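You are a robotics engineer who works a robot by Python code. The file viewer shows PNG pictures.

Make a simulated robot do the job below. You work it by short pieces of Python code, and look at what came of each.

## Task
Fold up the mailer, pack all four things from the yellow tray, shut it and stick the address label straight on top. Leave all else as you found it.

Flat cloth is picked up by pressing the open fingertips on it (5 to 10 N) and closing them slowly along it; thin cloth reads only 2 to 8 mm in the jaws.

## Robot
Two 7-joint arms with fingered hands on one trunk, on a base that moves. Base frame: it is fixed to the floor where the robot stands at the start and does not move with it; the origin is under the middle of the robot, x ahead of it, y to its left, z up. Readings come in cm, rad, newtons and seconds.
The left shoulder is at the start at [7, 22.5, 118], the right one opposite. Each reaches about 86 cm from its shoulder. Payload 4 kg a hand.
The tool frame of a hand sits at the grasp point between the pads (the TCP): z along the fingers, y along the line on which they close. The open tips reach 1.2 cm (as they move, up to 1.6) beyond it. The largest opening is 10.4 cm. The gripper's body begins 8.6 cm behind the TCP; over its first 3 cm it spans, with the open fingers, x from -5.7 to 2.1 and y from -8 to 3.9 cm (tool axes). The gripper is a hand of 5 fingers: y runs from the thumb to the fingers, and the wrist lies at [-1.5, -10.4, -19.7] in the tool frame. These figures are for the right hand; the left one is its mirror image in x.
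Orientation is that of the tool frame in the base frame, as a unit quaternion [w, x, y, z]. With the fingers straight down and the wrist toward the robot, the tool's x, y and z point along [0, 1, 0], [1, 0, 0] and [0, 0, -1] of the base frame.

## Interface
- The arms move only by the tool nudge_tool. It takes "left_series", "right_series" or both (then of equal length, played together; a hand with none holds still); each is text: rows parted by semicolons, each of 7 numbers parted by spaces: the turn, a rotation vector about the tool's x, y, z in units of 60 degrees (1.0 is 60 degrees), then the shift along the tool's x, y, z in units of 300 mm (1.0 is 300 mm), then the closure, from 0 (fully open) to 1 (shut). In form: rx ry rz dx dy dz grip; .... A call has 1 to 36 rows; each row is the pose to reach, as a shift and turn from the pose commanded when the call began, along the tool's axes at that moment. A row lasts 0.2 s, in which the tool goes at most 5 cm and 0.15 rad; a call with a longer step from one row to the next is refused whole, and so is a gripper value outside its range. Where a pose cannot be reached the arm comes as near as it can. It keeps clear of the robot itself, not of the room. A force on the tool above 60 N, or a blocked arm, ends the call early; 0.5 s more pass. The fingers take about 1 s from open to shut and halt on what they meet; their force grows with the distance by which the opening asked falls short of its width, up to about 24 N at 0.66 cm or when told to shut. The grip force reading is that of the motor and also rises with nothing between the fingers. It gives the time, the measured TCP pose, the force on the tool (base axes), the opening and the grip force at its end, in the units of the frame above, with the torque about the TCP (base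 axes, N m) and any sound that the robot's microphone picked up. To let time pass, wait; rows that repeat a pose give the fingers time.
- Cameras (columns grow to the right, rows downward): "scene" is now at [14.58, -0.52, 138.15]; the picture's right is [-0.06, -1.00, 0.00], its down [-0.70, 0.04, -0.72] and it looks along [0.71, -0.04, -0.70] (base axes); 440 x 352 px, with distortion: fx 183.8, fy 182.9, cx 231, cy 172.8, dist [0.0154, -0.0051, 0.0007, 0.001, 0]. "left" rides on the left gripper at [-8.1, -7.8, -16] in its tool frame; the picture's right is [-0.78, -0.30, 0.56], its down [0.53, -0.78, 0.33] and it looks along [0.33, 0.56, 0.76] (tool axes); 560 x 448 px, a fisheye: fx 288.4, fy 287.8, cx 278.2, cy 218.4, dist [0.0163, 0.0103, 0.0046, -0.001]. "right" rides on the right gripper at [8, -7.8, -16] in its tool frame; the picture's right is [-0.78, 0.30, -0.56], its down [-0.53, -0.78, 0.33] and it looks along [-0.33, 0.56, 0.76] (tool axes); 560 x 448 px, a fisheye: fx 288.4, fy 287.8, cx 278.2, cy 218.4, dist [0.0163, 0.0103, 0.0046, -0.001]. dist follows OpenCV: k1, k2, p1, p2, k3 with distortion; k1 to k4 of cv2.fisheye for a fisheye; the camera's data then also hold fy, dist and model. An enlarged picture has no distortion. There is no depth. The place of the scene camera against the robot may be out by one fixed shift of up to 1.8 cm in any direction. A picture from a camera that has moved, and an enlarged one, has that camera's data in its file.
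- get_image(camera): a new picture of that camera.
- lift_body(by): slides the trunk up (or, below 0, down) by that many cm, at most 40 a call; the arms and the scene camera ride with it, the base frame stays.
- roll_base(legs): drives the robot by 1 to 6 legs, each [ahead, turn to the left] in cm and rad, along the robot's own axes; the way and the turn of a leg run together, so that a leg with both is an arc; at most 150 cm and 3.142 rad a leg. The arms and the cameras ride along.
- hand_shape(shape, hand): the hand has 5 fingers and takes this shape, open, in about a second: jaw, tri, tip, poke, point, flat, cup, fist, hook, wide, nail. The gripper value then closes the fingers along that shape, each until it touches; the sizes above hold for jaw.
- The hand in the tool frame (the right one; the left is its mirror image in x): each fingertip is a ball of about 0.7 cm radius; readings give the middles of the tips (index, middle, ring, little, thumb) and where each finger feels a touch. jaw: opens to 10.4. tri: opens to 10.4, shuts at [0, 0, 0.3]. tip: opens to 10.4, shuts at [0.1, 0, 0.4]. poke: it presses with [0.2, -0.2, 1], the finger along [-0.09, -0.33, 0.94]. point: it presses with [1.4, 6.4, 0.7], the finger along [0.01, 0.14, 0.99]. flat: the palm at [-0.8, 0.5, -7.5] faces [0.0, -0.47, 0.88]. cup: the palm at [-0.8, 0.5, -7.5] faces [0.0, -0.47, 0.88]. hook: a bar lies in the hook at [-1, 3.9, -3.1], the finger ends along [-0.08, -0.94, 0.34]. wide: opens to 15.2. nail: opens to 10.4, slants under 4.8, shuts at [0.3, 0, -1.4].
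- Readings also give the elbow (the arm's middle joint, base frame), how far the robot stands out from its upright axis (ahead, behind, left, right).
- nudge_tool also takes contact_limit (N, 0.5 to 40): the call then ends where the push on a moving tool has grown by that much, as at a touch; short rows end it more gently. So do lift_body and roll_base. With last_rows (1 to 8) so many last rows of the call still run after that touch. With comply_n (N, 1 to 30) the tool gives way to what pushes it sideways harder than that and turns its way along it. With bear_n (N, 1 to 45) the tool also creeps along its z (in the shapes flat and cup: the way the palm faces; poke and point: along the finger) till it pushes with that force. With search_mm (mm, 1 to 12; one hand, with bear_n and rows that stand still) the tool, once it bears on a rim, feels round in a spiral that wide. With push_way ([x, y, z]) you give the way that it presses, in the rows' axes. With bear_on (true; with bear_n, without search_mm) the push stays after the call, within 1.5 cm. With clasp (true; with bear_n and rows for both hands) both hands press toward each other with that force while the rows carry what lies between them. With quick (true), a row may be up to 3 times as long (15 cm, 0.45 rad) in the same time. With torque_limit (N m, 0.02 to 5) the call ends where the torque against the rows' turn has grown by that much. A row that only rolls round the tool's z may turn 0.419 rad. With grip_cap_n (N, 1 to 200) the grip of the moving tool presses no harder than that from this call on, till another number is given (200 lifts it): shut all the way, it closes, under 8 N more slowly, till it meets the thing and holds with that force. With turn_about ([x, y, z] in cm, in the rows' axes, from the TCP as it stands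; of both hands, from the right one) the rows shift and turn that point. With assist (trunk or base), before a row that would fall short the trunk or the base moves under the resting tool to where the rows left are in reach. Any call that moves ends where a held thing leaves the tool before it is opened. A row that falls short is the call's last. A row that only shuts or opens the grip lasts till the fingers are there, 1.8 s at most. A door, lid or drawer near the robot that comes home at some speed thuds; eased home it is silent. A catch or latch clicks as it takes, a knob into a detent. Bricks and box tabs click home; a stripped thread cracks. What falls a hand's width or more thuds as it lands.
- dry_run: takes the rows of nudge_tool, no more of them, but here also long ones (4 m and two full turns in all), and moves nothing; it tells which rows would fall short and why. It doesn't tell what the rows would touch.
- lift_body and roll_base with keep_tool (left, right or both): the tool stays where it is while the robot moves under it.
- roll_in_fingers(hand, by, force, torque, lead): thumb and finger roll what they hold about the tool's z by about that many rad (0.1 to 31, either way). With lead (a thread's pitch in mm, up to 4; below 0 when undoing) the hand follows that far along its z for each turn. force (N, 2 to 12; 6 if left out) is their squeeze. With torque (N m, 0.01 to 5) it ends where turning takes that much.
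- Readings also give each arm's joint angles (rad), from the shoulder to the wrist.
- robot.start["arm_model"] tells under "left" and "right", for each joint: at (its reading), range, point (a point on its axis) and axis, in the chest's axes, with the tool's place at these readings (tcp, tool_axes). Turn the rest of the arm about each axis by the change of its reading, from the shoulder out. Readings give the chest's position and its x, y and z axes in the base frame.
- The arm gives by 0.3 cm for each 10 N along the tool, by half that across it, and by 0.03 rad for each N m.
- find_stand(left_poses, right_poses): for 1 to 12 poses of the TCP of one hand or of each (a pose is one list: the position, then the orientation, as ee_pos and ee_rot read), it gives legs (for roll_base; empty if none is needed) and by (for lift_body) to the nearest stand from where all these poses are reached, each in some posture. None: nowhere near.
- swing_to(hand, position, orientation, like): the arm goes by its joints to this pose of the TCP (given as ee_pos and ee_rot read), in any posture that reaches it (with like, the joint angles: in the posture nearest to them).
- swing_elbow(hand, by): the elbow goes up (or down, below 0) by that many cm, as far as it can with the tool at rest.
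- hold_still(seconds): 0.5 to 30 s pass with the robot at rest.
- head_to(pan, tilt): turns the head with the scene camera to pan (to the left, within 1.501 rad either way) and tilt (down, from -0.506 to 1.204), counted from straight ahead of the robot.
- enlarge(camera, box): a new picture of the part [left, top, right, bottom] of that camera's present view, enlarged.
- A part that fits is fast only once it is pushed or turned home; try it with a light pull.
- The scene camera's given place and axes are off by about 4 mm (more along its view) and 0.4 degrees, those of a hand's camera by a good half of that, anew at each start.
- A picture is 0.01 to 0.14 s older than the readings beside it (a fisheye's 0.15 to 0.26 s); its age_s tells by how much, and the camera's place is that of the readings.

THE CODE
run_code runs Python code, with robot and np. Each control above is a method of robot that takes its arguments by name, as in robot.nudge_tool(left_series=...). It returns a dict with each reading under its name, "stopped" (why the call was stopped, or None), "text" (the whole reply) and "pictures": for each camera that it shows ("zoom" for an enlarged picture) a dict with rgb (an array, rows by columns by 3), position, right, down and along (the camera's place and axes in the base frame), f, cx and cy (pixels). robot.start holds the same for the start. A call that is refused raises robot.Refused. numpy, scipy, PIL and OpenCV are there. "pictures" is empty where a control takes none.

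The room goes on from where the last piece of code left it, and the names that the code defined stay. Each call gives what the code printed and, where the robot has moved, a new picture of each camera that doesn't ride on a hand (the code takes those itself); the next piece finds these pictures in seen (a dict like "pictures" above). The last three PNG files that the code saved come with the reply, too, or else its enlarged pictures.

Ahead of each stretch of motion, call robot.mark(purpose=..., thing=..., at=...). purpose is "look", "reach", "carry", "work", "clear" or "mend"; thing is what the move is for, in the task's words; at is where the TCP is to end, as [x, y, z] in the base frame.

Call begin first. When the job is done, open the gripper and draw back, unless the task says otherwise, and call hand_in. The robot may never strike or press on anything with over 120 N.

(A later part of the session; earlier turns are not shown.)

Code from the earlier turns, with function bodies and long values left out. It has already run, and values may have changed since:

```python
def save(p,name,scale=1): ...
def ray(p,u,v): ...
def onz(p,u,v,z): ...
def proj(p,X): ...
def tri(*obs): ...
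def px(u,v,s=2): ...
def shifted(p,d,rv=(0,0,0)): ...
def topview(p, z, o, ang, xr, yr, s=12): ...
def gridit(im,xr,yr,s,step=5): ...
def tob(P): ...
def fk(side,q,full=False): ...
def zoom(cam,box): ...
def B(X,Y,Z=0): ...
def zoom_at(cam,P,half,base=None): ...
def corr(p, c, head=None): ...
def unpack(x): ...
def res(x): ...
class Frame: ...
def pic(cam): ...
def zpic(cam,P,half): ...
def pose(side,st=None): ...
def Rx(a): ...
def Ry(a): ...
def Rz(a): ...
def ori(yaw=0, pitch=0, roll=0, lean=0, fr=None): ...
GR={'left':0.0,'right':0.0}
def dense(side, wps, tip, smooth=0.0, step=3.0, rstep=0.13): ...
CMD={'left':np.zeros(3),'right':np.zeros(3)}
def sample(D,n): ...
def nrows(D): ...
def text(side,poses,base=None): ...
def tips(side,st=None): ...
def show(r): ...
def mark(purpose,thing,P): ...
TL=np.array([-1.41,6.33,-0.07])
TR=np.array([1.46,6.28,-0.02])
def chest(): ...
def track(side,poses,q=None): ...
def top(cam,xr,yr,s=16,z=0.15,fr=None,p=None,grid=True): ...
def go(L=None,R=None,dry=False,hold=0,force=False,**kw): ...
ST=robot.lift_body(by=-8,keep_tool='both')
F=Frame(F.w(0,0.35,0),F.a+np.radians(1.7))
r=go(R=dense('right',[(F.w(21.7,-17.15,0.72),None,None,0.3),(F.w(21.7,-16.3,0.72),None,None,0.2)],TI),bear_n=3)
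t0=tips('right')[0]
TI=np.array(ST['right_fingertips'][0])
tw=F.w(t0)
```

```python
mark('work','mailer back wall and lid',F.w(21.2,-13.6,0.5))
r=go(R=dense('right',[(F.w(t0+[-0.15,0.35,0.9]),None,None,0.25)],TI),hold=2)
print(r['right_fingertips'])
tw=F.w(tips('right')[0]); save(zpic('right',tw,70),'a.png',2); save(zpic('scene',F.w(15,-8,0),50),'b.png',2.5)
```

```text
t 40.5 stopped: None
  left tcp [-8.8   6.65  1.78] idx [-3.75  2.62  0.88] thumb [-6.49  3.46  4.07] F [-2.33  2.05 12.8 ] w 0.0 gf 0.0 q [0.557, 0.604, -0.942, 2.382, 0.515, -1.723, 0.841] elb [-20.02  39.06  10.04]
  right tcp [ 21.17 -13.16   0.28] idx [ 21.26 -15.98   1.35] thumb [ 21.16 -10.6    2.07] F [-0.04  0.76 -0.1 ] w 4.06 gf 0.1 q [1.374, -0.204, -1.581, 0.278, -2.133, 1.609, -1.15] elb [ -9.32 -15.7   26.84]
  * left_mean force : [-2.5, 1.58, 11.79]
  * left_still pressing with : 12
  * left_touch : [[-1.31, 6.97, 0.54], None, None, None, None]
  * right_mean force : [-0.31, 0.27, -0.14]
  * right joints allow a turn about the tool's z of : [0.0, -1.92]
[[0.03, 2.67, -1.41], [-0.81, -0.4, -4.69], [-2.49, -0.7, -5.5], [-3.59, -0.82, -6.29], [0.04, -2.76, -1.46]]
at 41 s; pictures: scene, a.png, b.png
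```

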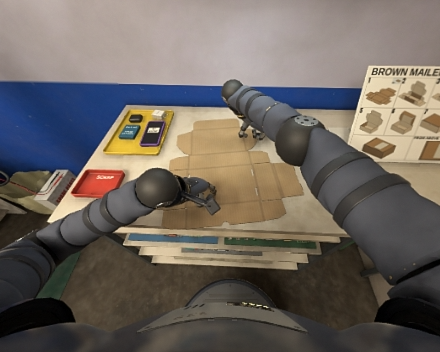

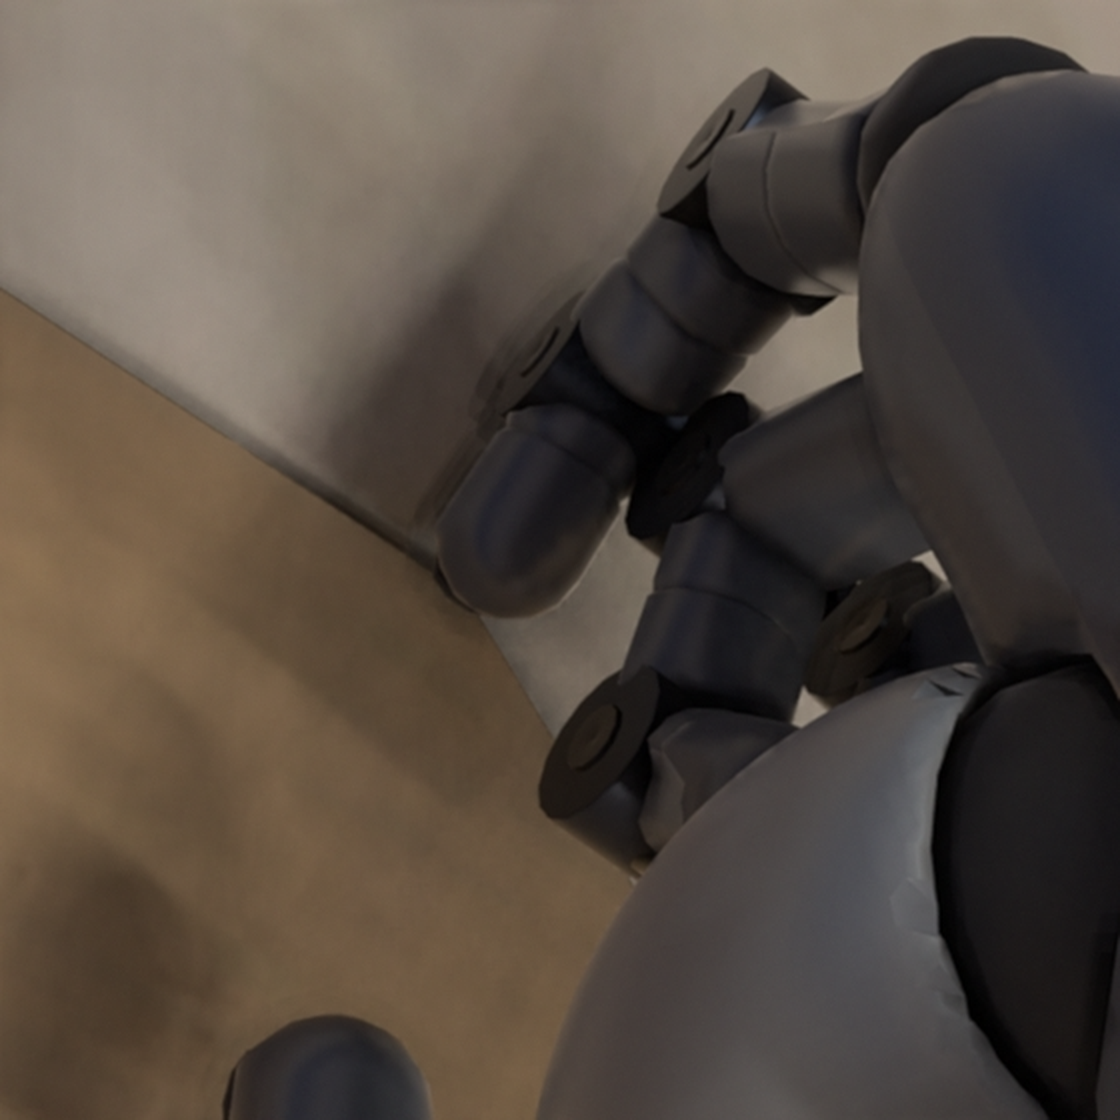

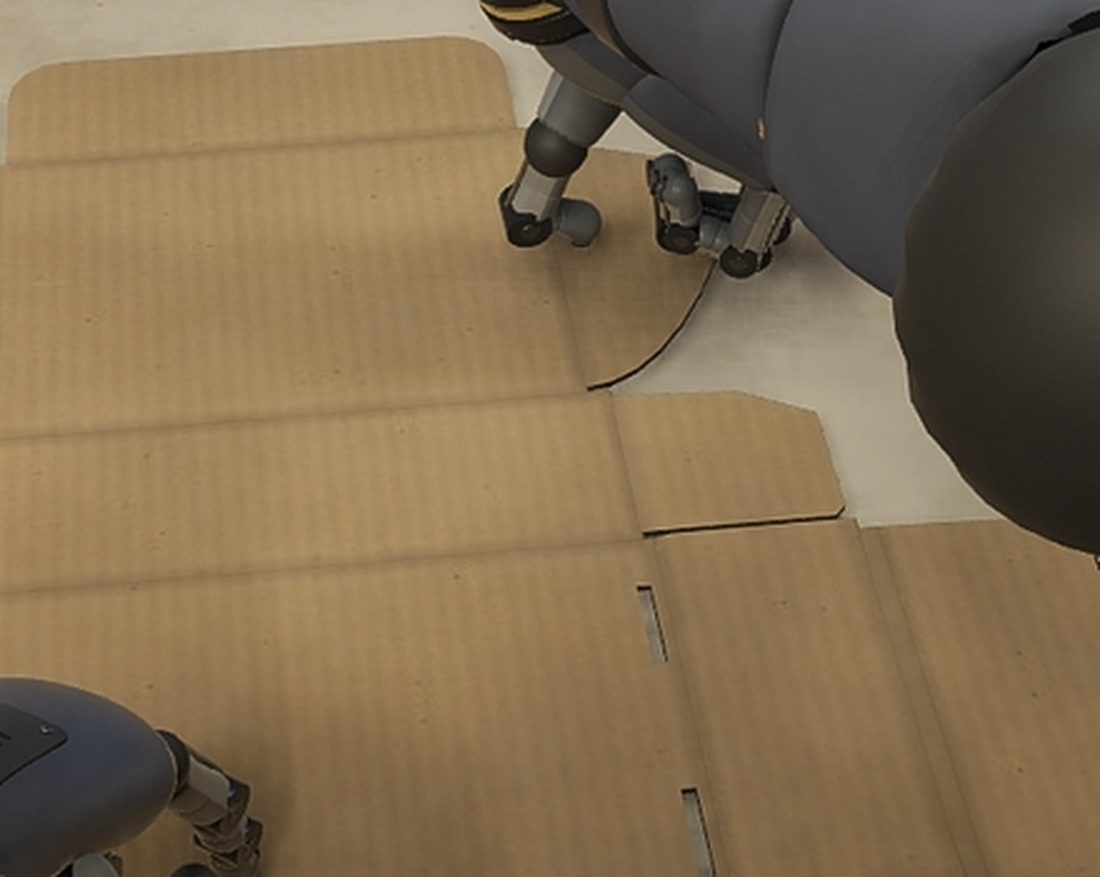

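```python
mark('mend','mailer blank',F.w(12,-13,6))
ST=robot.lift_body(by=7,keep_tool='left'); print(ST['stopped'])
ST=robot.roll_base(legs=[[-9,0]],keep_tool='left'); print(ST['stopped'])
ST=robot.hand_shape(shape='point',hand='right'); GR['right']=0.0; show(ST); print(ST['robot x, y, heading'],ST['chest axes'])
top('scene',(-22,36),(-30,30),18).save('a.png')
top('left',(-20,12),(-28,28),20).save('c.png')
```

```text
None
None
t 46.7 stopped: None
  left tcp [-8.64  6.69  1.75] idx [-3.71  2.64  0.86] thumb [-6.34  3.49  4.04] F [-2.18  1.88 12.3 ] w 9.61 gf 0.1 q [0.578, 0.56, -0.96, 1.991, 0.503, -1.419, 0.67] elb [-28.28  38.6   16.6 ]
  right tcp [ 12.27 -12.51   7.29] idx [ 13.8  -19.15   6.69] thumb [ 14.18 -16.1    9.54] F [0.25 0.66 0.1 ] w 0.0 gf 0.1 q [1.365, -0.209, -1.527, 0.264, -2.189, 1.609, -1.159] elb [-18.11 -14.65  33.78]
  * left_still pressing with : 12
  * left_touch : [[-1.19, 6.84, 0.51], None, None, None, None]
[10.31, 30.32, 0.278] [[0.9614, 0.2752, 0.0012], [-0.2752, 0.9614, -0.0002], [-0.0012, -0.0002, 1.0]]
at 47 s; pictures: scene, a.png, c.png
```

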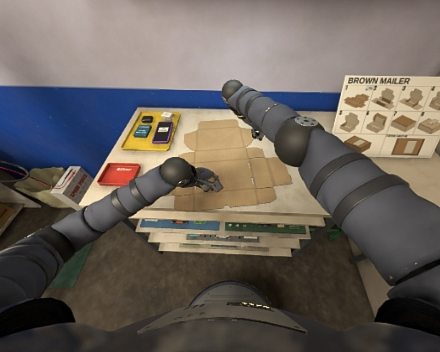

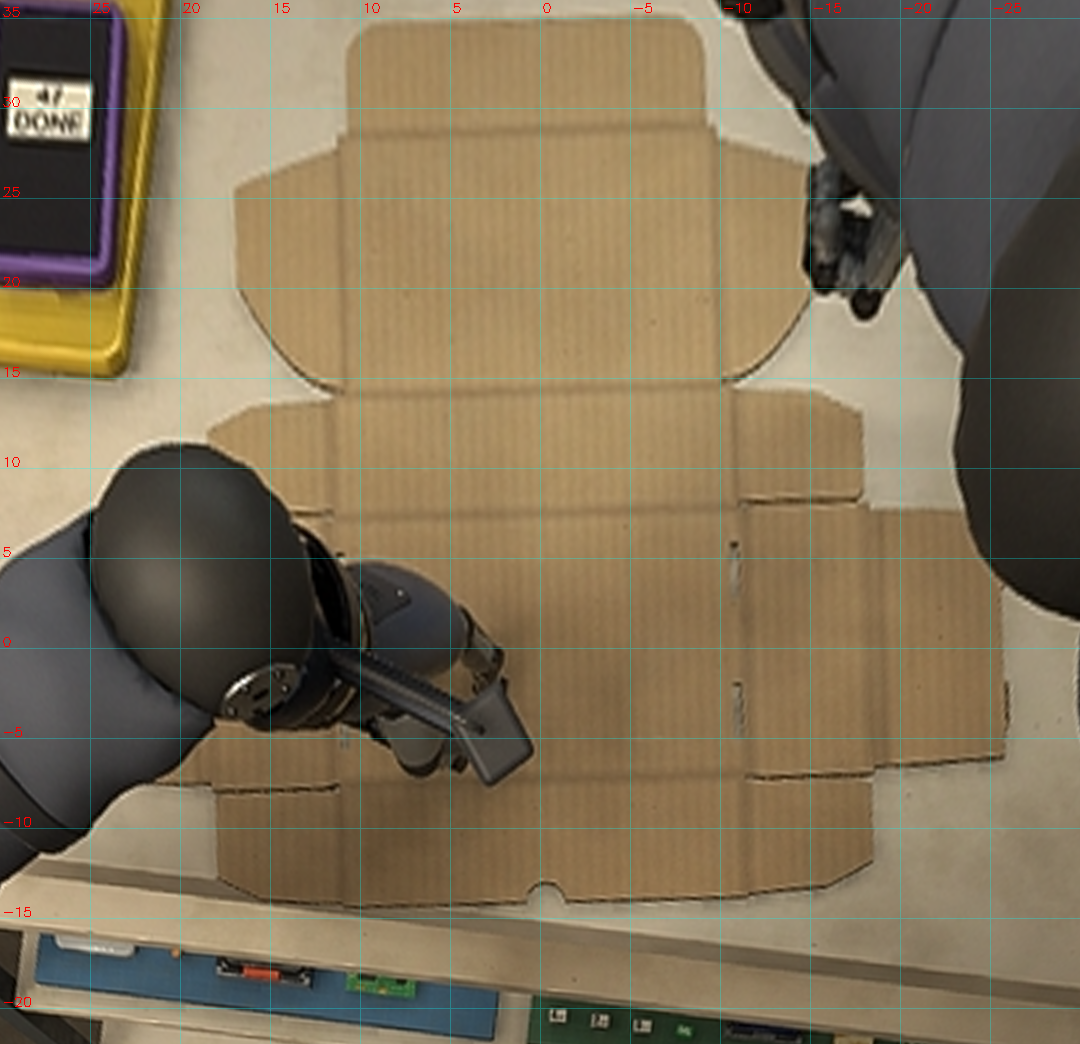

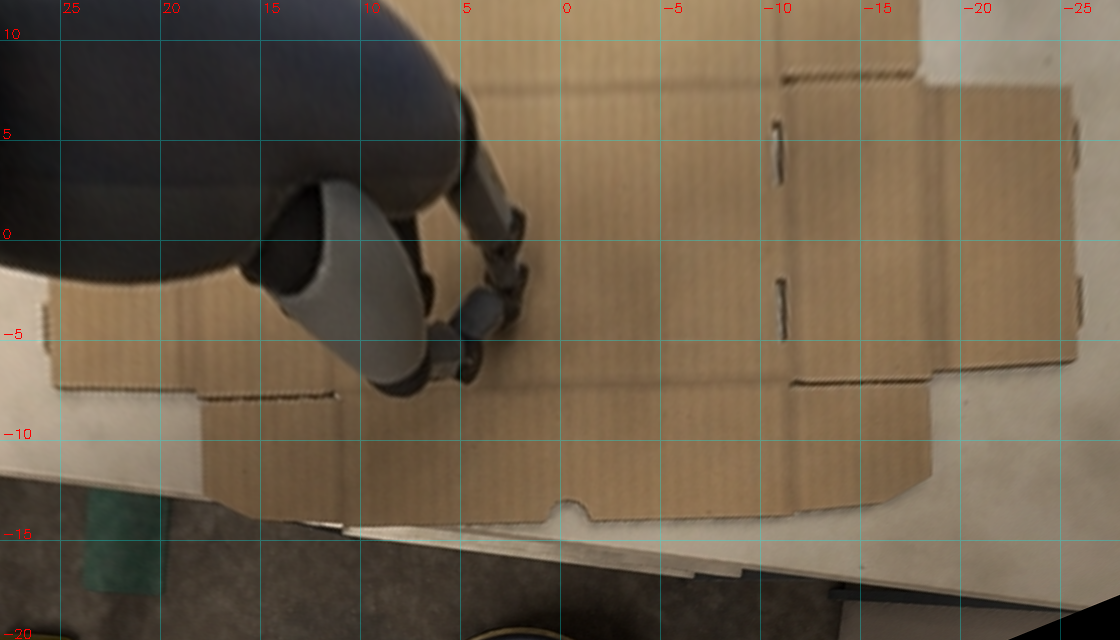

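```python
T=Frame(F.w(-15.1,0,0),F.a-np.radians(7.0))
F=Frame(F.w(0.2,0,0),F.a+np.radians(1.6))
print(np.degrees(T.a),T.b(F.c),np.degrees(F.a-T.a),T.b([10.31,30.32,85]),'disp',T.b([75,13.94,85]),T.b([77,2.7,85]))
cL=np.array([-6.6,3,0]); cR=np.array([-1,-16,0])
mark('reach','mailer blank',F.w(cL))
tl=tips('left')[0]
DL=dense('left',[(F.w(tl+[0,0,1.0]),None,None,1),(F.w(cL+[0.5,0,2.2]),ori(-45,8,fr=T),None,2),(F.w(cL+[0,0,1.3]),None,None,1)],TL,smooth=0.3)
DR=dense('right',[(F.w(cR+[3,0,5.5]),ori(25,0,fr=T),None,3),(F.w(cR+[0,0,1.5]),ori(35,8,fr=T),None,2)],TR,smooth=0.4)
ps=go(DL,DR,dry=True)
r=go(DL,DR)
r=go(dense('left',[(F.w(cL+[0,0,0.9]),)],TL),dense('right',[(F.w(cR+[0,0,0.9]),)],TR),bear_n=3,hold=2)
```

```text
13.55 [15.19  1.86  0.  ] 8.6 [-39.82  -3.13   0.  ] disp [ 19.24 -34.21   0.  ] [ 18.55 -45.6    0.  ]
18 rows: every row is in reach
  end left q [ 0.51  0.85 -1.03  2.02  0.69 -0.78  0.24] elb [-31.11  47.21  20.46] wr [-15.74  20.29  18.43] maxerr 3.960120553189475e-14
  end right q [ 1.22  0.99 -1.83  1.89 -2.67  0.5  -2.16] elb [-35.27 -47.97  32.84] wr [-16.97 -27.23  18.68] maxerr 4.263256414560601e-14
t 51.5 stopped: None
  left tcp [-9.2   8.94  0.  ] idx [-6.63  3.14  0.81] thumb [-9.    5.64  3.13] F [1.12 1.16 3.4 ] w 9.61 gf 0.0 q [0.466, 0.819, -0.967, 2.014, 0.712, -0.82, 0.19] elb [-31.67  46.81  19.21]
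  right tcp [ -5.84 -20.07   0.71] idx [ -0.92 -16.07   1.65] thumb [ -4.14 -17.27   3.79] F [-0.   -0.54  1.2 ] w 9.61 gf 0.1 q [1.237, 0.988, -1.855, 1.897, -2.688, 0.497, -2.14] elb [-35.2  -48.19  33.14]
  * left_touch : [[-1.4, 6.36, 0.39], None, None, None, None]
  * left joints allow a turn about the tool's z of : [3.491, -2.094]
  * right joints allow a turn about the tool's z of : [0.349, -0.524]
t 52.5 stopped: None
  left tcp [-9.32  8.91  0.06] idx [-6.68  3.1   0.83] thumb [-9.11  5.61  3.19] F [ 2.21 -0.14  3.4 ] w 0.0 gf 0.1 q [0.466, 0.817, -0.965, 2.016, 0.71, -0.822, 0.194] elb [-31.67  46.81  19.21]
  right tcp [ -5.88 -20.1   -0.04] idx [ -0.93 -16.1    0.85] thumb [ -4.18 -17.3    3.05] F [-0.95 -0.48  3.8 ] w 9.61 gf 0.1 q [1.206, 0.981, -1.84, 1.88, -2.723, 0.485, -2.122] elb [-34.84 -47.87  32.6 ]
  * left_mean force : [1.31, 1.27, 4.62]
  * left_touch : [[-1.38, 6.24, 0.55], None, None, None, None]
  * right_mean force : [-0.45, -0.97, 2.78]
  * right_touch : [[1.35, 6.23, 0.45], None, None, None, None]
  * left joints allow a turn about the tool's z of : [3.491, -2.094]
  * right joints allow a turn about the tool's z of : [0.349, -0.524]
at 52 s; pictures: scene
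```

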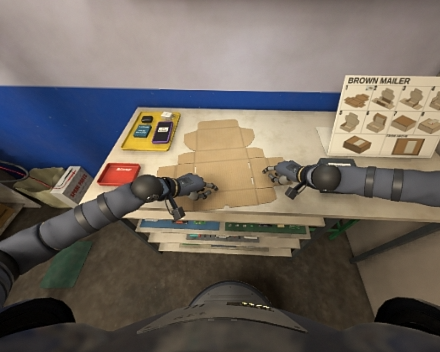

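```python
import re,ast
def cmd_off(side):
    t=robot.dry_run(**{side+'_series':'0 0 0 0 0 0 %.3f'%GR[side]})['text']
    m=re.search(side+r' fingertips at the last pose[^:]*: (\[\[.*?\]\])',t)
    Q=np.array(ast.literal_eval(m.group(1))); p,R=pose(side)
    return (Q-(p+np.array(ST[side+'_fingertips'])@R.T)).mean(0)
print(cmd_off('left')@F.R,cmd_off('right')@F.R)
Fa=F; b0=T.b(F.c); a0=F.a-T.a
def blankpose(u): return Frame(T.w(b0+(np.array([4.9,1.86,0])-b0)*u),T.a+a0*(1-u))
def drag(u0,u1):
    out=[]
    for side,tip in(('left',TL),('right',TR)):
        p,R=pose(side); c=blankpose(u0).b(p+R@tip)
        out.append(dense(side,[(blankpose(u).w(c),None,None,1.0) for u in np.linspace(u0,u1,4)[1:]],tip))
    return out
mark('work','mailer blank',blankpose(1).w(cL))
r=go(*drag(0,0.45),bear_n=3.5)
F=blankpose(0.45)
top('scene',(-22,36),(-30,30),18).save('a.png')
```

```text
[-0.08  0.   -0.2 ] [ 0.06  0.02 -0.32]
t 54.4 stopped: None
  left tcp [-13.58   9.84   0.01] idx [-10.84   3.98   0.8 ] thumb [-13.4    6.54   3.15] F [ 2.21 -0.14  5.7 ] w 0.0 gf 0.1 q [0.354, 0.887, -0.949, 2.143, 0.604, -0.81, 0.271] elb [-34.31  48.7   19.89]
  right tcp [-11.14 -19.24  -0.4 ] idx [ -5.97 -15.17   0.74] thumb [ -9.46 -16.49   2.74] F [ 2.65 -0.65  7.8 ] w 0.0 gf 0.0 q [1.049, 1.073, -1.747, 2.046, -2.901, 0.564, -2.039] elb [-38.71 -48.91  31.07]
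  * left_touch : [[-1.27, 6.32, 0.38], None, None, None, None]
  * right_touch : [[1.39, 6.39, 0.3], None, None, None, None]
  * left joints allow a turn about the tool's z of : [4.189, -2.094]
  * right joints allow a turn about the tool's z of : [0.0, -0.524]
at 54 s; pictures: scene, a.png
```

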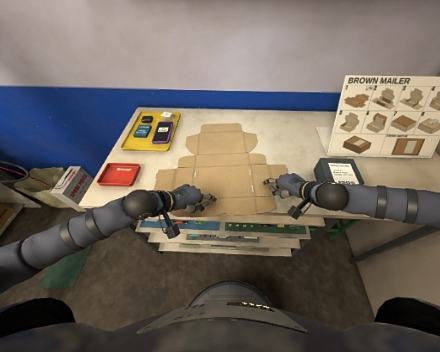

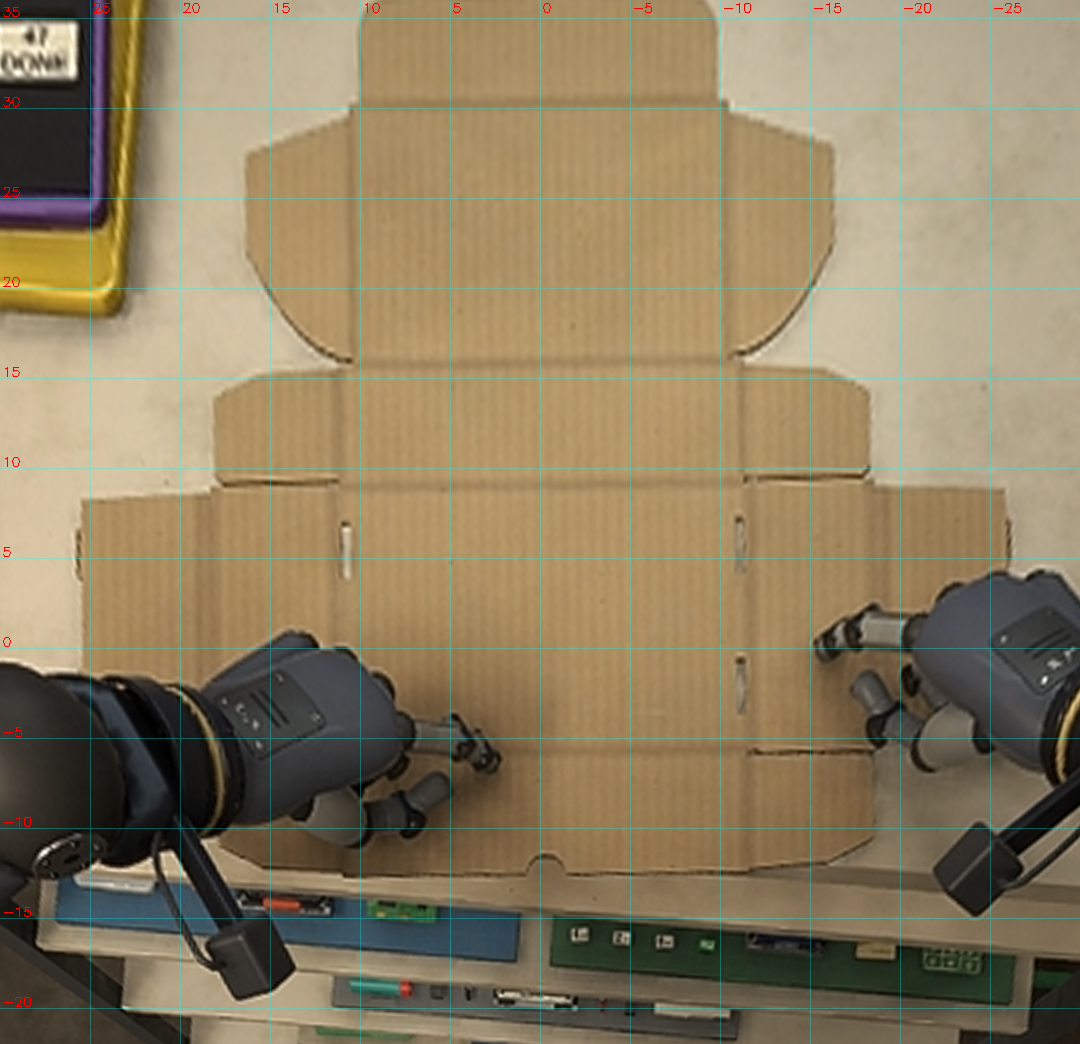

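```python
F=Frame(F.w(1.7,-0.1,0),F.a+np.radians(0.7)); b0=T.b(F.c); a0=F.a-T.a; print(b0,np.degrees(a0))
def sync():
    for s in('left','right'):
        d=cmd_off(s); CMD[s]=d if np.linalg.norm(d)>0.18 else np.zeros(3)
sync(); print(CMD)
cL=np.array([8.3,21,0]); cR=np.array([8.3,-21,0])
mark('mend','mailer blank',F.w(cL))
tl=tips('left')[0]; tr=tips('right')[0]
DL=dense('left',[(F.w(tl+[0.5,0.5,2.5]),None,None,2),(F.w(cL+[-1,-1,3.5]),ori(-35,3,fr=T),None,4),(F.w(cL+[0,0,1.1]),None,None,1.5)],TL,smooth=0.4)
DR=dense('right',[(F.w(tr+[0.5,0,2.5]),None,None,2),(F.w(cR+[-1,0,3.5]),ori(25,3,fr=T),None,4),(F.w(cR+[0,0,1.1]),None,None,1.5)],TR,smooth=0.4)
r=go(DL,DR)
r=go(dense('left',[(F.w(cL+[0,0,0.8]),)],TL),dense('right',[(F.w(cR+[0,0,0.8]),)],TR),bear_n=2,hold=1)
mark('work','mailer blank',blankpose(1).w(cL))
out=[]
for side,tip,c in(('left',TL,cL),('right',TR,cR)):
    p,R=pose(side); zt=F.b(p+R@tip)[2]
    out.append(dense(side,[(blankpose(u).w(7.5,c[1],zt),None,None,1.0) for u in np.linspace(0,1,5)],tip))
r=go(*out,bear_n=2)
F=blankpose(1)
top('scene',(-22,36),(-30,30),18).save('a.png')
```

```text
[12.26  1.9   0.  ] 5.430000000000002
{'left': array([-0.15,  0.1 , -0.47]), 'right': array([-0.21, -0.01, -0.55])}
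t 56.8 stopped: None
  left tcp [ 4.36 26.37  0.59] idx [ 8.17 21.24  0.91] thumb [ 5.45 23.02  3.48] F [-0.26 -0.44 -0.3 ] w 0.0 gf 0.1 q [0.611, 0.997, -0.871, 1.607, 1.269, -0.759, -0.267] elb [-30.67  48.22  25.07]
  right tcp [  2.93 -24.26   0.67] idx [  8.33 -20.74   0.85] thumb [  5.2  -21.54   3.44] F [ 0.63 -0.32 -0.1 ] w 0.0 gf 0.0 q [1.229, 0.923, -1.744, 1.719, -2.389, 0.611, -2.325] elb [-27.77 -48.7   32.7 ]
  * left joints allow a turn about the tool's z of : [2.618, -3.142]
  * right joints allow a turn about the tool's z of : [6.283, -0.175]
t 57.6 stopped: None
  left tcp [ 4.47 26.16  0.45] idx [ 8.35 21.04  0.75] thumb [ 5.56 22.81  3.34] F [ 0.48  0.15 -0.2 ] w 0.0 gf 0.1 q [0.611, 0.986, -0.874, 1.602, 1.26, -0.756, -0.264] elb [-30.72  48.35  25.05]
  right tcp [  2.94 -24.66   0.33] idx [  8.34 -21.14   0.51] thumb [  5.21 -21.94   3.1 ] F [0.35 0.09 0.2 ] w 0.0 gf 0.0 q [1.223, 0.929, -1.745, 1.712, -2.391, 0.6, -2.33] elb [-27.9  -48.66  32.74]
  * right_touch : [[1.41, 6.18, 0.78], None, None, None, None]
  * left joints allow a turn about the tool's z of : [2.618, -2.094]
  * right joints allow a turn about the tool's z of : [6.283, -0.175]
t 60.5 stopped: None
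  left tcp [-1.82 26.02  0.17] idx [ 2.08 20.92  0.53] thumb [-0.74 22.7   3.09] F [ 1.2  -0.52  5.  ] w 0.0 gf 0.0 q [0.459, 1.131, -0.86, 1.827, 1.154, -0.656, -0.098] elb [-34.53  51.06  27.3 ]
  right tcp [ -6.91 -24.29   0.08] idx [ -1.37 -20.78   0.31] thumb [ -4.67 -21.6    2.9 ] F [2.75 0.01 5.6 ] w 0.0 gf 0.2 q [1.052, 1.124, -1.688, 2.049, -2.719, 0.695, -2.098] elb [-34.52 -52.46  32.22]
  * left_touch : [[-1.41, 6.32, 0.5], None, None, None, None]
  * right_touch : [[1.49, 6.39, 0.47], None, None, None, None]
  * left joints allow a turn about the tool's z of : [2.967, -2.443]
  * right joints allow a turn about the tool's z of : [6.283, -0.524]
at 60 s; pictures: scene, a.png
```

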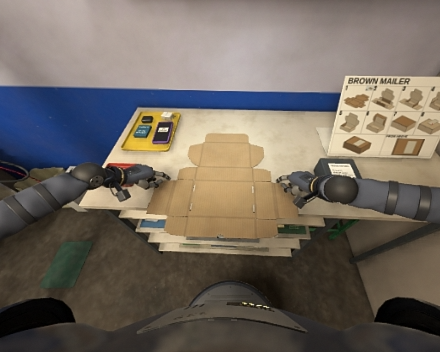

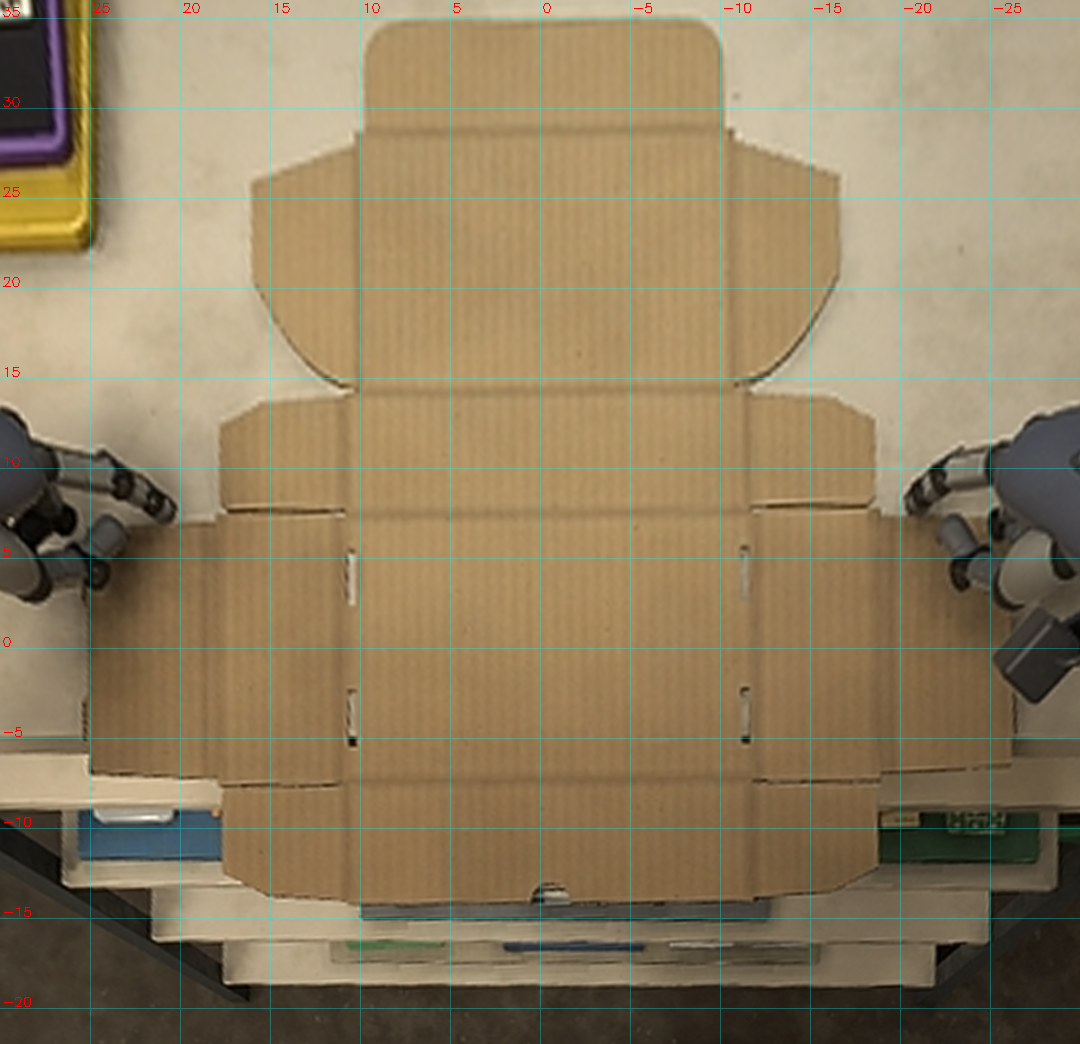

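```python
F=Frame(F.w(0.15,-0.45,0),F.a+np.radians(0.4)); print(T.b(F.c))
sync()
mark('reach','mailer floor and lid',F.w(-6.85,3,0.9))
tl=tips('left')[0]; tr=tips('right')[0]
DL=dense('left',[(F.w(tl+[0.8,0,2.5]),None,None,2),(F.w(-5,5,4),ori(-35,0),None,4),(F.w(-6.8,3,1.5),None,None,1.5)],TL,smooth=0.4)
DR=dense('right',[(F.w(tr+[0.8,0,2.5]),None,None,2),(F.w(13,-23,6),ori(-30,-35),None,4),(F.w(21.8,-20,3.2),ori(-90,-70),None,4)],TR,smooth=0.5)
ps=go(DL,DR,dry=True)
TJ=np.array([0.62,5.78,0.28])
def lidpose(phi,r=13.8,Y=-11.5,off=0.8):
    a=np.radians(phi); return F.w(7.5+r*np.cos(a)+off*np.sin(a),Y,0.1+r*np.sin(a)-off*np.cos(a))
test=[(lidpose(ph)-ori(-90,-80,lean=ln)@TJ,ori(-90,-80,lean=ln)) for ph,ln in[(10,0),(20,10),(30,20),(45,30),(60,45),(75,55),(90,65),(105,78),(120,88)]]
tr_=track('right',ps['right']+test)
for a in tr_[::3]+tr_[-9:]: print(a[0],round(a[1],2),a[3],a[4])
```

```text
[5.05 1.41 0.  ]
21 rows: every row is in reach
  end left q [ 0.28  0.86 -0.99  2.37  0.34 -1.16  0.61] elb [-32.25  42.91  18.53] wr [-18.87  14.99  21.16] maxerr 4.207379078851762e-14
  end right q [ 1.2   0.61 -1.33  0.98 -1.27  1.24 -1.32] elb [-10.22 -42.62  30.54] wr [ 18.84 -32.8   25.66] maxerr 3.6404482152219934e-14
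[ 1.05  1.13 -1.66  2.05 -2.69  0.7  -2.13] 0.0 [-22.49 -54.63  32.07] [ -7.17 -30.57  19.77]
[ 1.14  1.07 -1.59  2.05 -2.41  0.95 -2.09] 0.0 [-20.22 -53.54  32.81] [ -4.19 -28.29  24.4 ]
[ 1.24  0.95 -1.54  1.93 -2.12  1.21 -1.93] 0.0 [-16.52 -51.04  33.41] [  0.69 -25.72  28.14]
[ 1.32  0.81 -1.51  1.7  -1.86  1.41 -1.79] 0.0 [-13.05 -47.96  34.41] [  6.96 -24.44  30.98]
[ 1.33  0.73 -1.48  1.46 -1.65  1.43 -1.66] 0.0 [-11.33 -45.85  34.25] [ 12.39 -26.04  31.08]
[ 1.29  0.68 -1.43  1.24 -1.48  1.37 -1.53] 0.0 [-10.67 -44.5   32.99] [ 15.97 -28.93  29.4 ]
[ 1.23  0.63 -1.36  1.06 -1.34  1.29 -1.39] 0.0 [-10.3  -43.21  31.4 ] [ 18.21 -31.66  27.03]
[ 1.12  0.48 -1.26  0.89 -1.18  1.16 -1.39] 0.0 [ -9.43 -38.85  27.56] [ 19.11 -28.38  21.16]
[ 1.05  0.86 -1.31  1.66 -1.55  0.62 -1.17] 0.0 [-16.33 -49.31  29.19] [  6.26 -28.38  25.08]
[ 0.31  1.   -0.82  2.16 -2.76  0.33 -0.74] 0.0 [-29.24 -52.86  22.38] [-10.23 -28.38  20.2 ]
[ 1.12  0.48 -1.26  0.89 -1.18  1.16 -1.39] 0.0 [ -9.43 -38.85  27.56] [ 19.11 -28.38  21.16]
[ 1.09  0.63 -1.27  1.19 -1.26  0.97 -1.33] 0.0 [-11.65 -43.07  27.81] [ 15.28 -28.38  22.86]
[ 1.06  0.74 -1.28  1.42 -1.38  0.8  -1.29] 0.0 [-13.85 -46.23  28.2 ] [ 11.21 -28.38  23.86]
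[ 1.05  0.86 -1.31  1.66 -1.55  0.62 -1.17] 0.0 [-16.33 -49.31  29.19] [  6.26 -28.38  25.08]
[ 0.97  0.98 -1.33  1.9  -2.01  0.4  -0.93] 0.0 [-19.67 -51.96  29.26] [ -0.16 -28.38  23.91]
[ 0.68  1.03 -1.1   2.06 -2.43  0.37 -0.75] 0.0 [-23.85 -53.03  26.31] [ -5.31 -28.38  22.64]
[ 0.31  1.   -0.82  2.16 -2.76  0.33 -0.74] 0.0 [-29.24 -52.86  22.38] [-10.23 -28.38  20.2 ]
[-0.1   0.83 -0.52  2.17 -2.8   0.16 -1.14] 0.0 [-37.05 -49.97  17.23] [-14.77 -28.38  15.61]
[-0.28  0.76 -0.48  2.12 -2.76 -0.08 -1.44] 0.0 [-41.42 -48.41  16.09] [-18.22 -28.38  11.01]
at 60 s; pictures: scene
```

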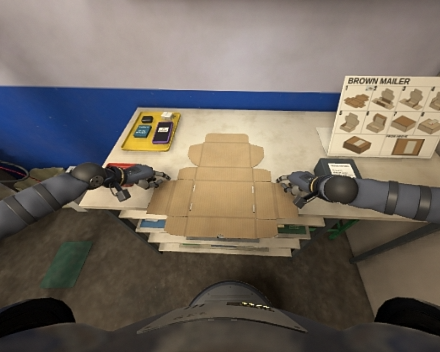

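```python
r=go(DL,DR)
ST=robot.hand_shape(shape='jaw',hand='right'); GR['right']=0.0
mark('work','mailer floor',F.w(-6.85,3,0.3))
sync()
r=go(dense('left',[(F.w(-6.8,3,0.2),None,None,0.2)],TL),hold=2)
save(zpic('scene',F.w(12,0,0),80),'a.png',2.5); save(pic('right'),'b.png',2)
```

```text
t 65.2 stopped: None
  left tcp [-11.16   7.96   1.32] idx [-6.87  3.23  1.2 ] thumb [-9.66  4.63  4.04] F [ 0.7   0.75 -0.1 ] w 9.6 gf 0.0 q [0.264, 0.853, -0.972, 2.374, 0.342, -1.171, 0.585] elb [-32.58  42.92  18.2 ]
  right tcp [ 20.46 -17.58   8.87] idx [ 21.7  -19.75   3.  ] thumb [ 22.18 -21.19   6.79] F [0.1  0.39 0.  ] w 9.58 gf 0.1 q [1.169, 0.583, -1.239, 0.956, -1.344, 1.297, -1.306] elb [ -9.98 -41.76  29.64]
  * left joints allow a turn about the tool's z of : [4.712, -1.571]
  * right joints allow a turn about the tool's z of : [0.524, -1.396]
t 68.3 stopped: None
  left tcp [-11.32   7.64   0.6 ] idx [-6.96  2.85  0.54] thumb [-9.85  4.33  3.37] F [-1.07  3.15  6.4 ] w 0.02 gf 0.1 q [0.243, 0.85, -0.977, 2.354, 0.311, -1.134, 0.586] elb [-32.9   42.83  18.1 ]
  right tcp [ 20.34 -17.64   9.01] idx [ 20.87 -19.38   3.47] thumb [ 20.44 -15.53  14.46] F [-0.17 -0.27 -0.1 ] w 9.75 gf 0.2 q [1.168, 0.585, -1.239, 0.958, -1.344, 1.295, -1.306] elb [ -9.86 -42.05  29.67]
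  * left_mean force : [-2.68, 1.94, 6.34]
  * left_touch : [[-1.1, 6.74, 0.43], None, None, None, None]
  * right_mean force : [-0.14, 0.14, -0.44]
  * left joints allow a turn about the tool's z of : [4.712, -1.745]
at 69 s; pictures: scene, a.png, b.png
```

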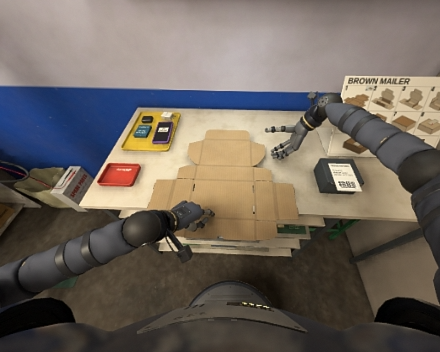

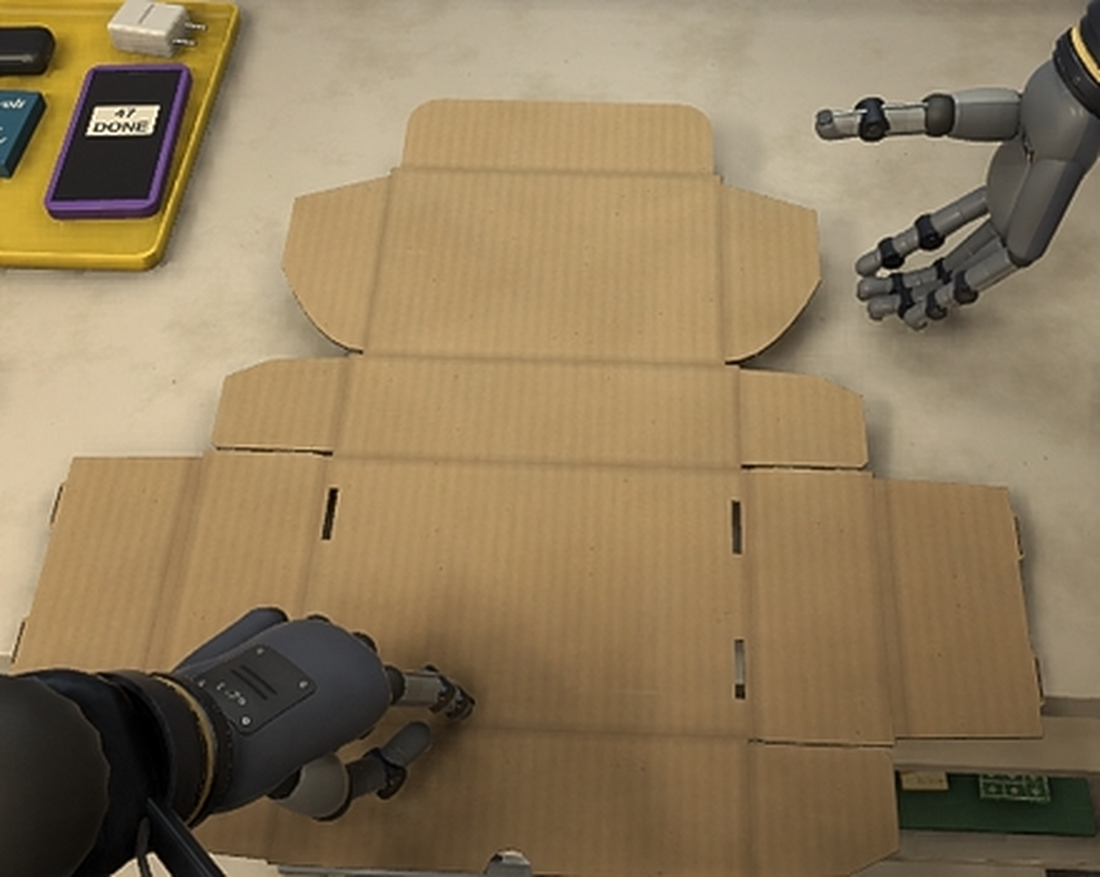

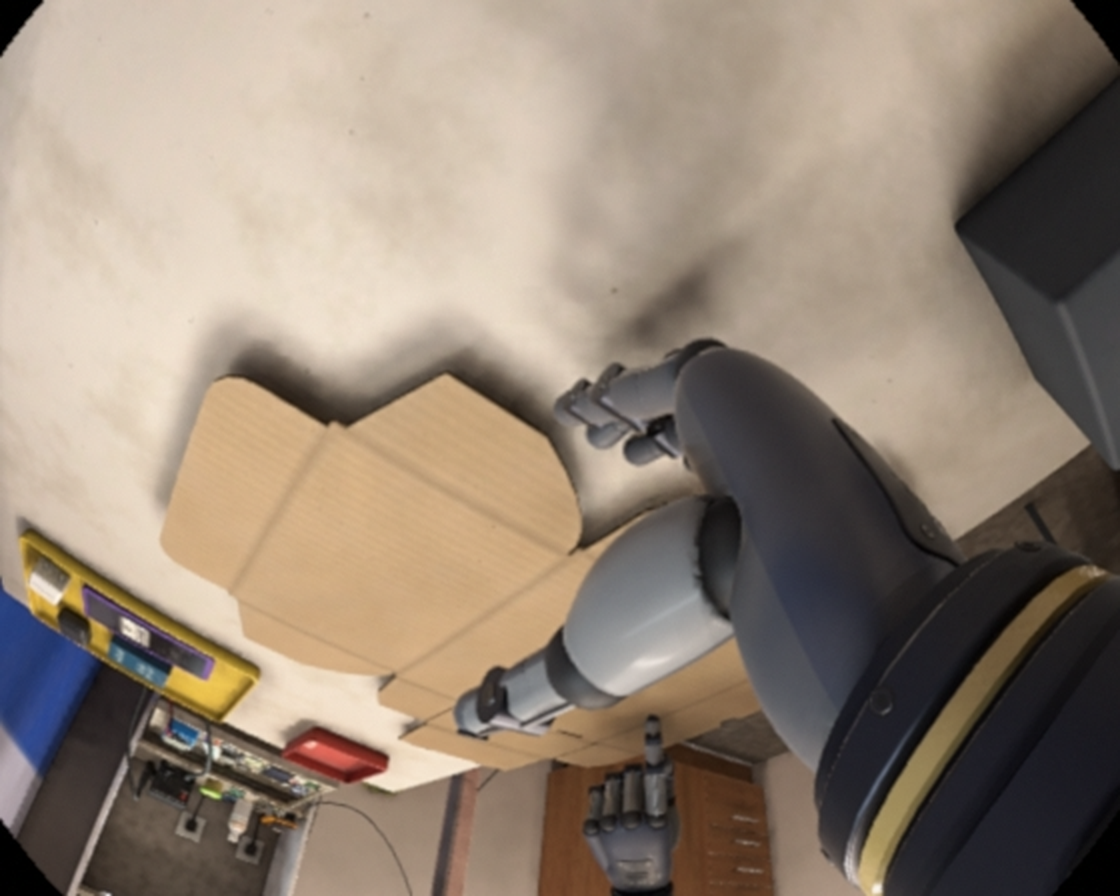

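```python
V={}
def snap(name,p,scale): V[name]=(p,scale); save(p,name+'.png',scale)
def tri2(*a):
    X,e=tri(*[(V[n][0],*px(u,v,V[n][1])) for n,u,v in a]); return F.b(X),e
V['a']=(zpic('scene',F.w(12,0,0),80),2.5); V['b']=(pic('right'),2)
print(tri2(('a',816,210),('b',446,374)),tri2(('a',821,280),('b',546,435)),tri2(('a',721,177),('b',331,423)),tri2(('a',727,361),('b',571,552)))
```

```text
(array([ 25.79, -16.97,   2.87]), [0.33, 0.33]) (array([ 20.58, -16.88,   2.16]), [0.19, 0.19]) (array([ 28.59, -11.09,   2.76]), [0.42, 0.42]) (array([ 14.42, -11.04,   1.55]), [0.25, 0.25])
at 71 s; pictures: 189_zoom.png
```

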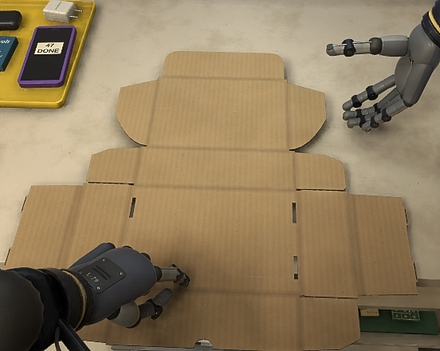

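```python
sync(); print(CMD['left']@F.R)
def rel(side,d,step=1.0,tip=(0,0,0),g=None):
    p,R=pose(side); return dense(side,[(p+CMD[side]+R@np.array(tip,float)+F.R@np.array(d,float),None,g,step)],tip)
TJ=np.array(ST['right_fingertips'][0])
r=go(rel('left',[0,0,-0.22],0.1),dense('right',[(F.w(21.5,-18.8,1.7),ori(-90,-70),None,1)],TJ))
snap('a',zpic('scene',F.w(12,0,0),80),2.5); snap('b',pic('right'),2)
```

```text
[ 0.11  0.05 -0.37]
t 74.2 stopped: None
  left tcp [-11.21   7.79   0.37] idx [-6.94  3.04  0.33] thumb [-9.74  4.49  3.15] F [-2.33  2.64  6.5 ] w 0.02 gf 0.1 q [0.239, 0.848, -0.977, 2.351, 0.305, -1.126, 0.586] elb [-33.47  42.62  18.05]
  right tcp [ 20.82 -16.85   7.35] idx [ 21.42 -18.54   1.8 ] thumb [ 20.84 -14.79  12.83] F [ 0.15  0.17 -1.1 ] w 9.75 gf 0.1 q [1.145, 0.557, -1.237, 0.92, -1.349, 1.257, -1.333] elb [ -9.82 -41.21  28.76]
  * left_touch : [[-1.07, 6.94, 0.52], None, None, None, None]
  * left joints allow a turn about the tool's z of : [4.712, -1.745]
  * right joints allow a turn about the tool's z of : [0.349, -1.396]
at 75 s; pictures: scene, a.png, b.png
```

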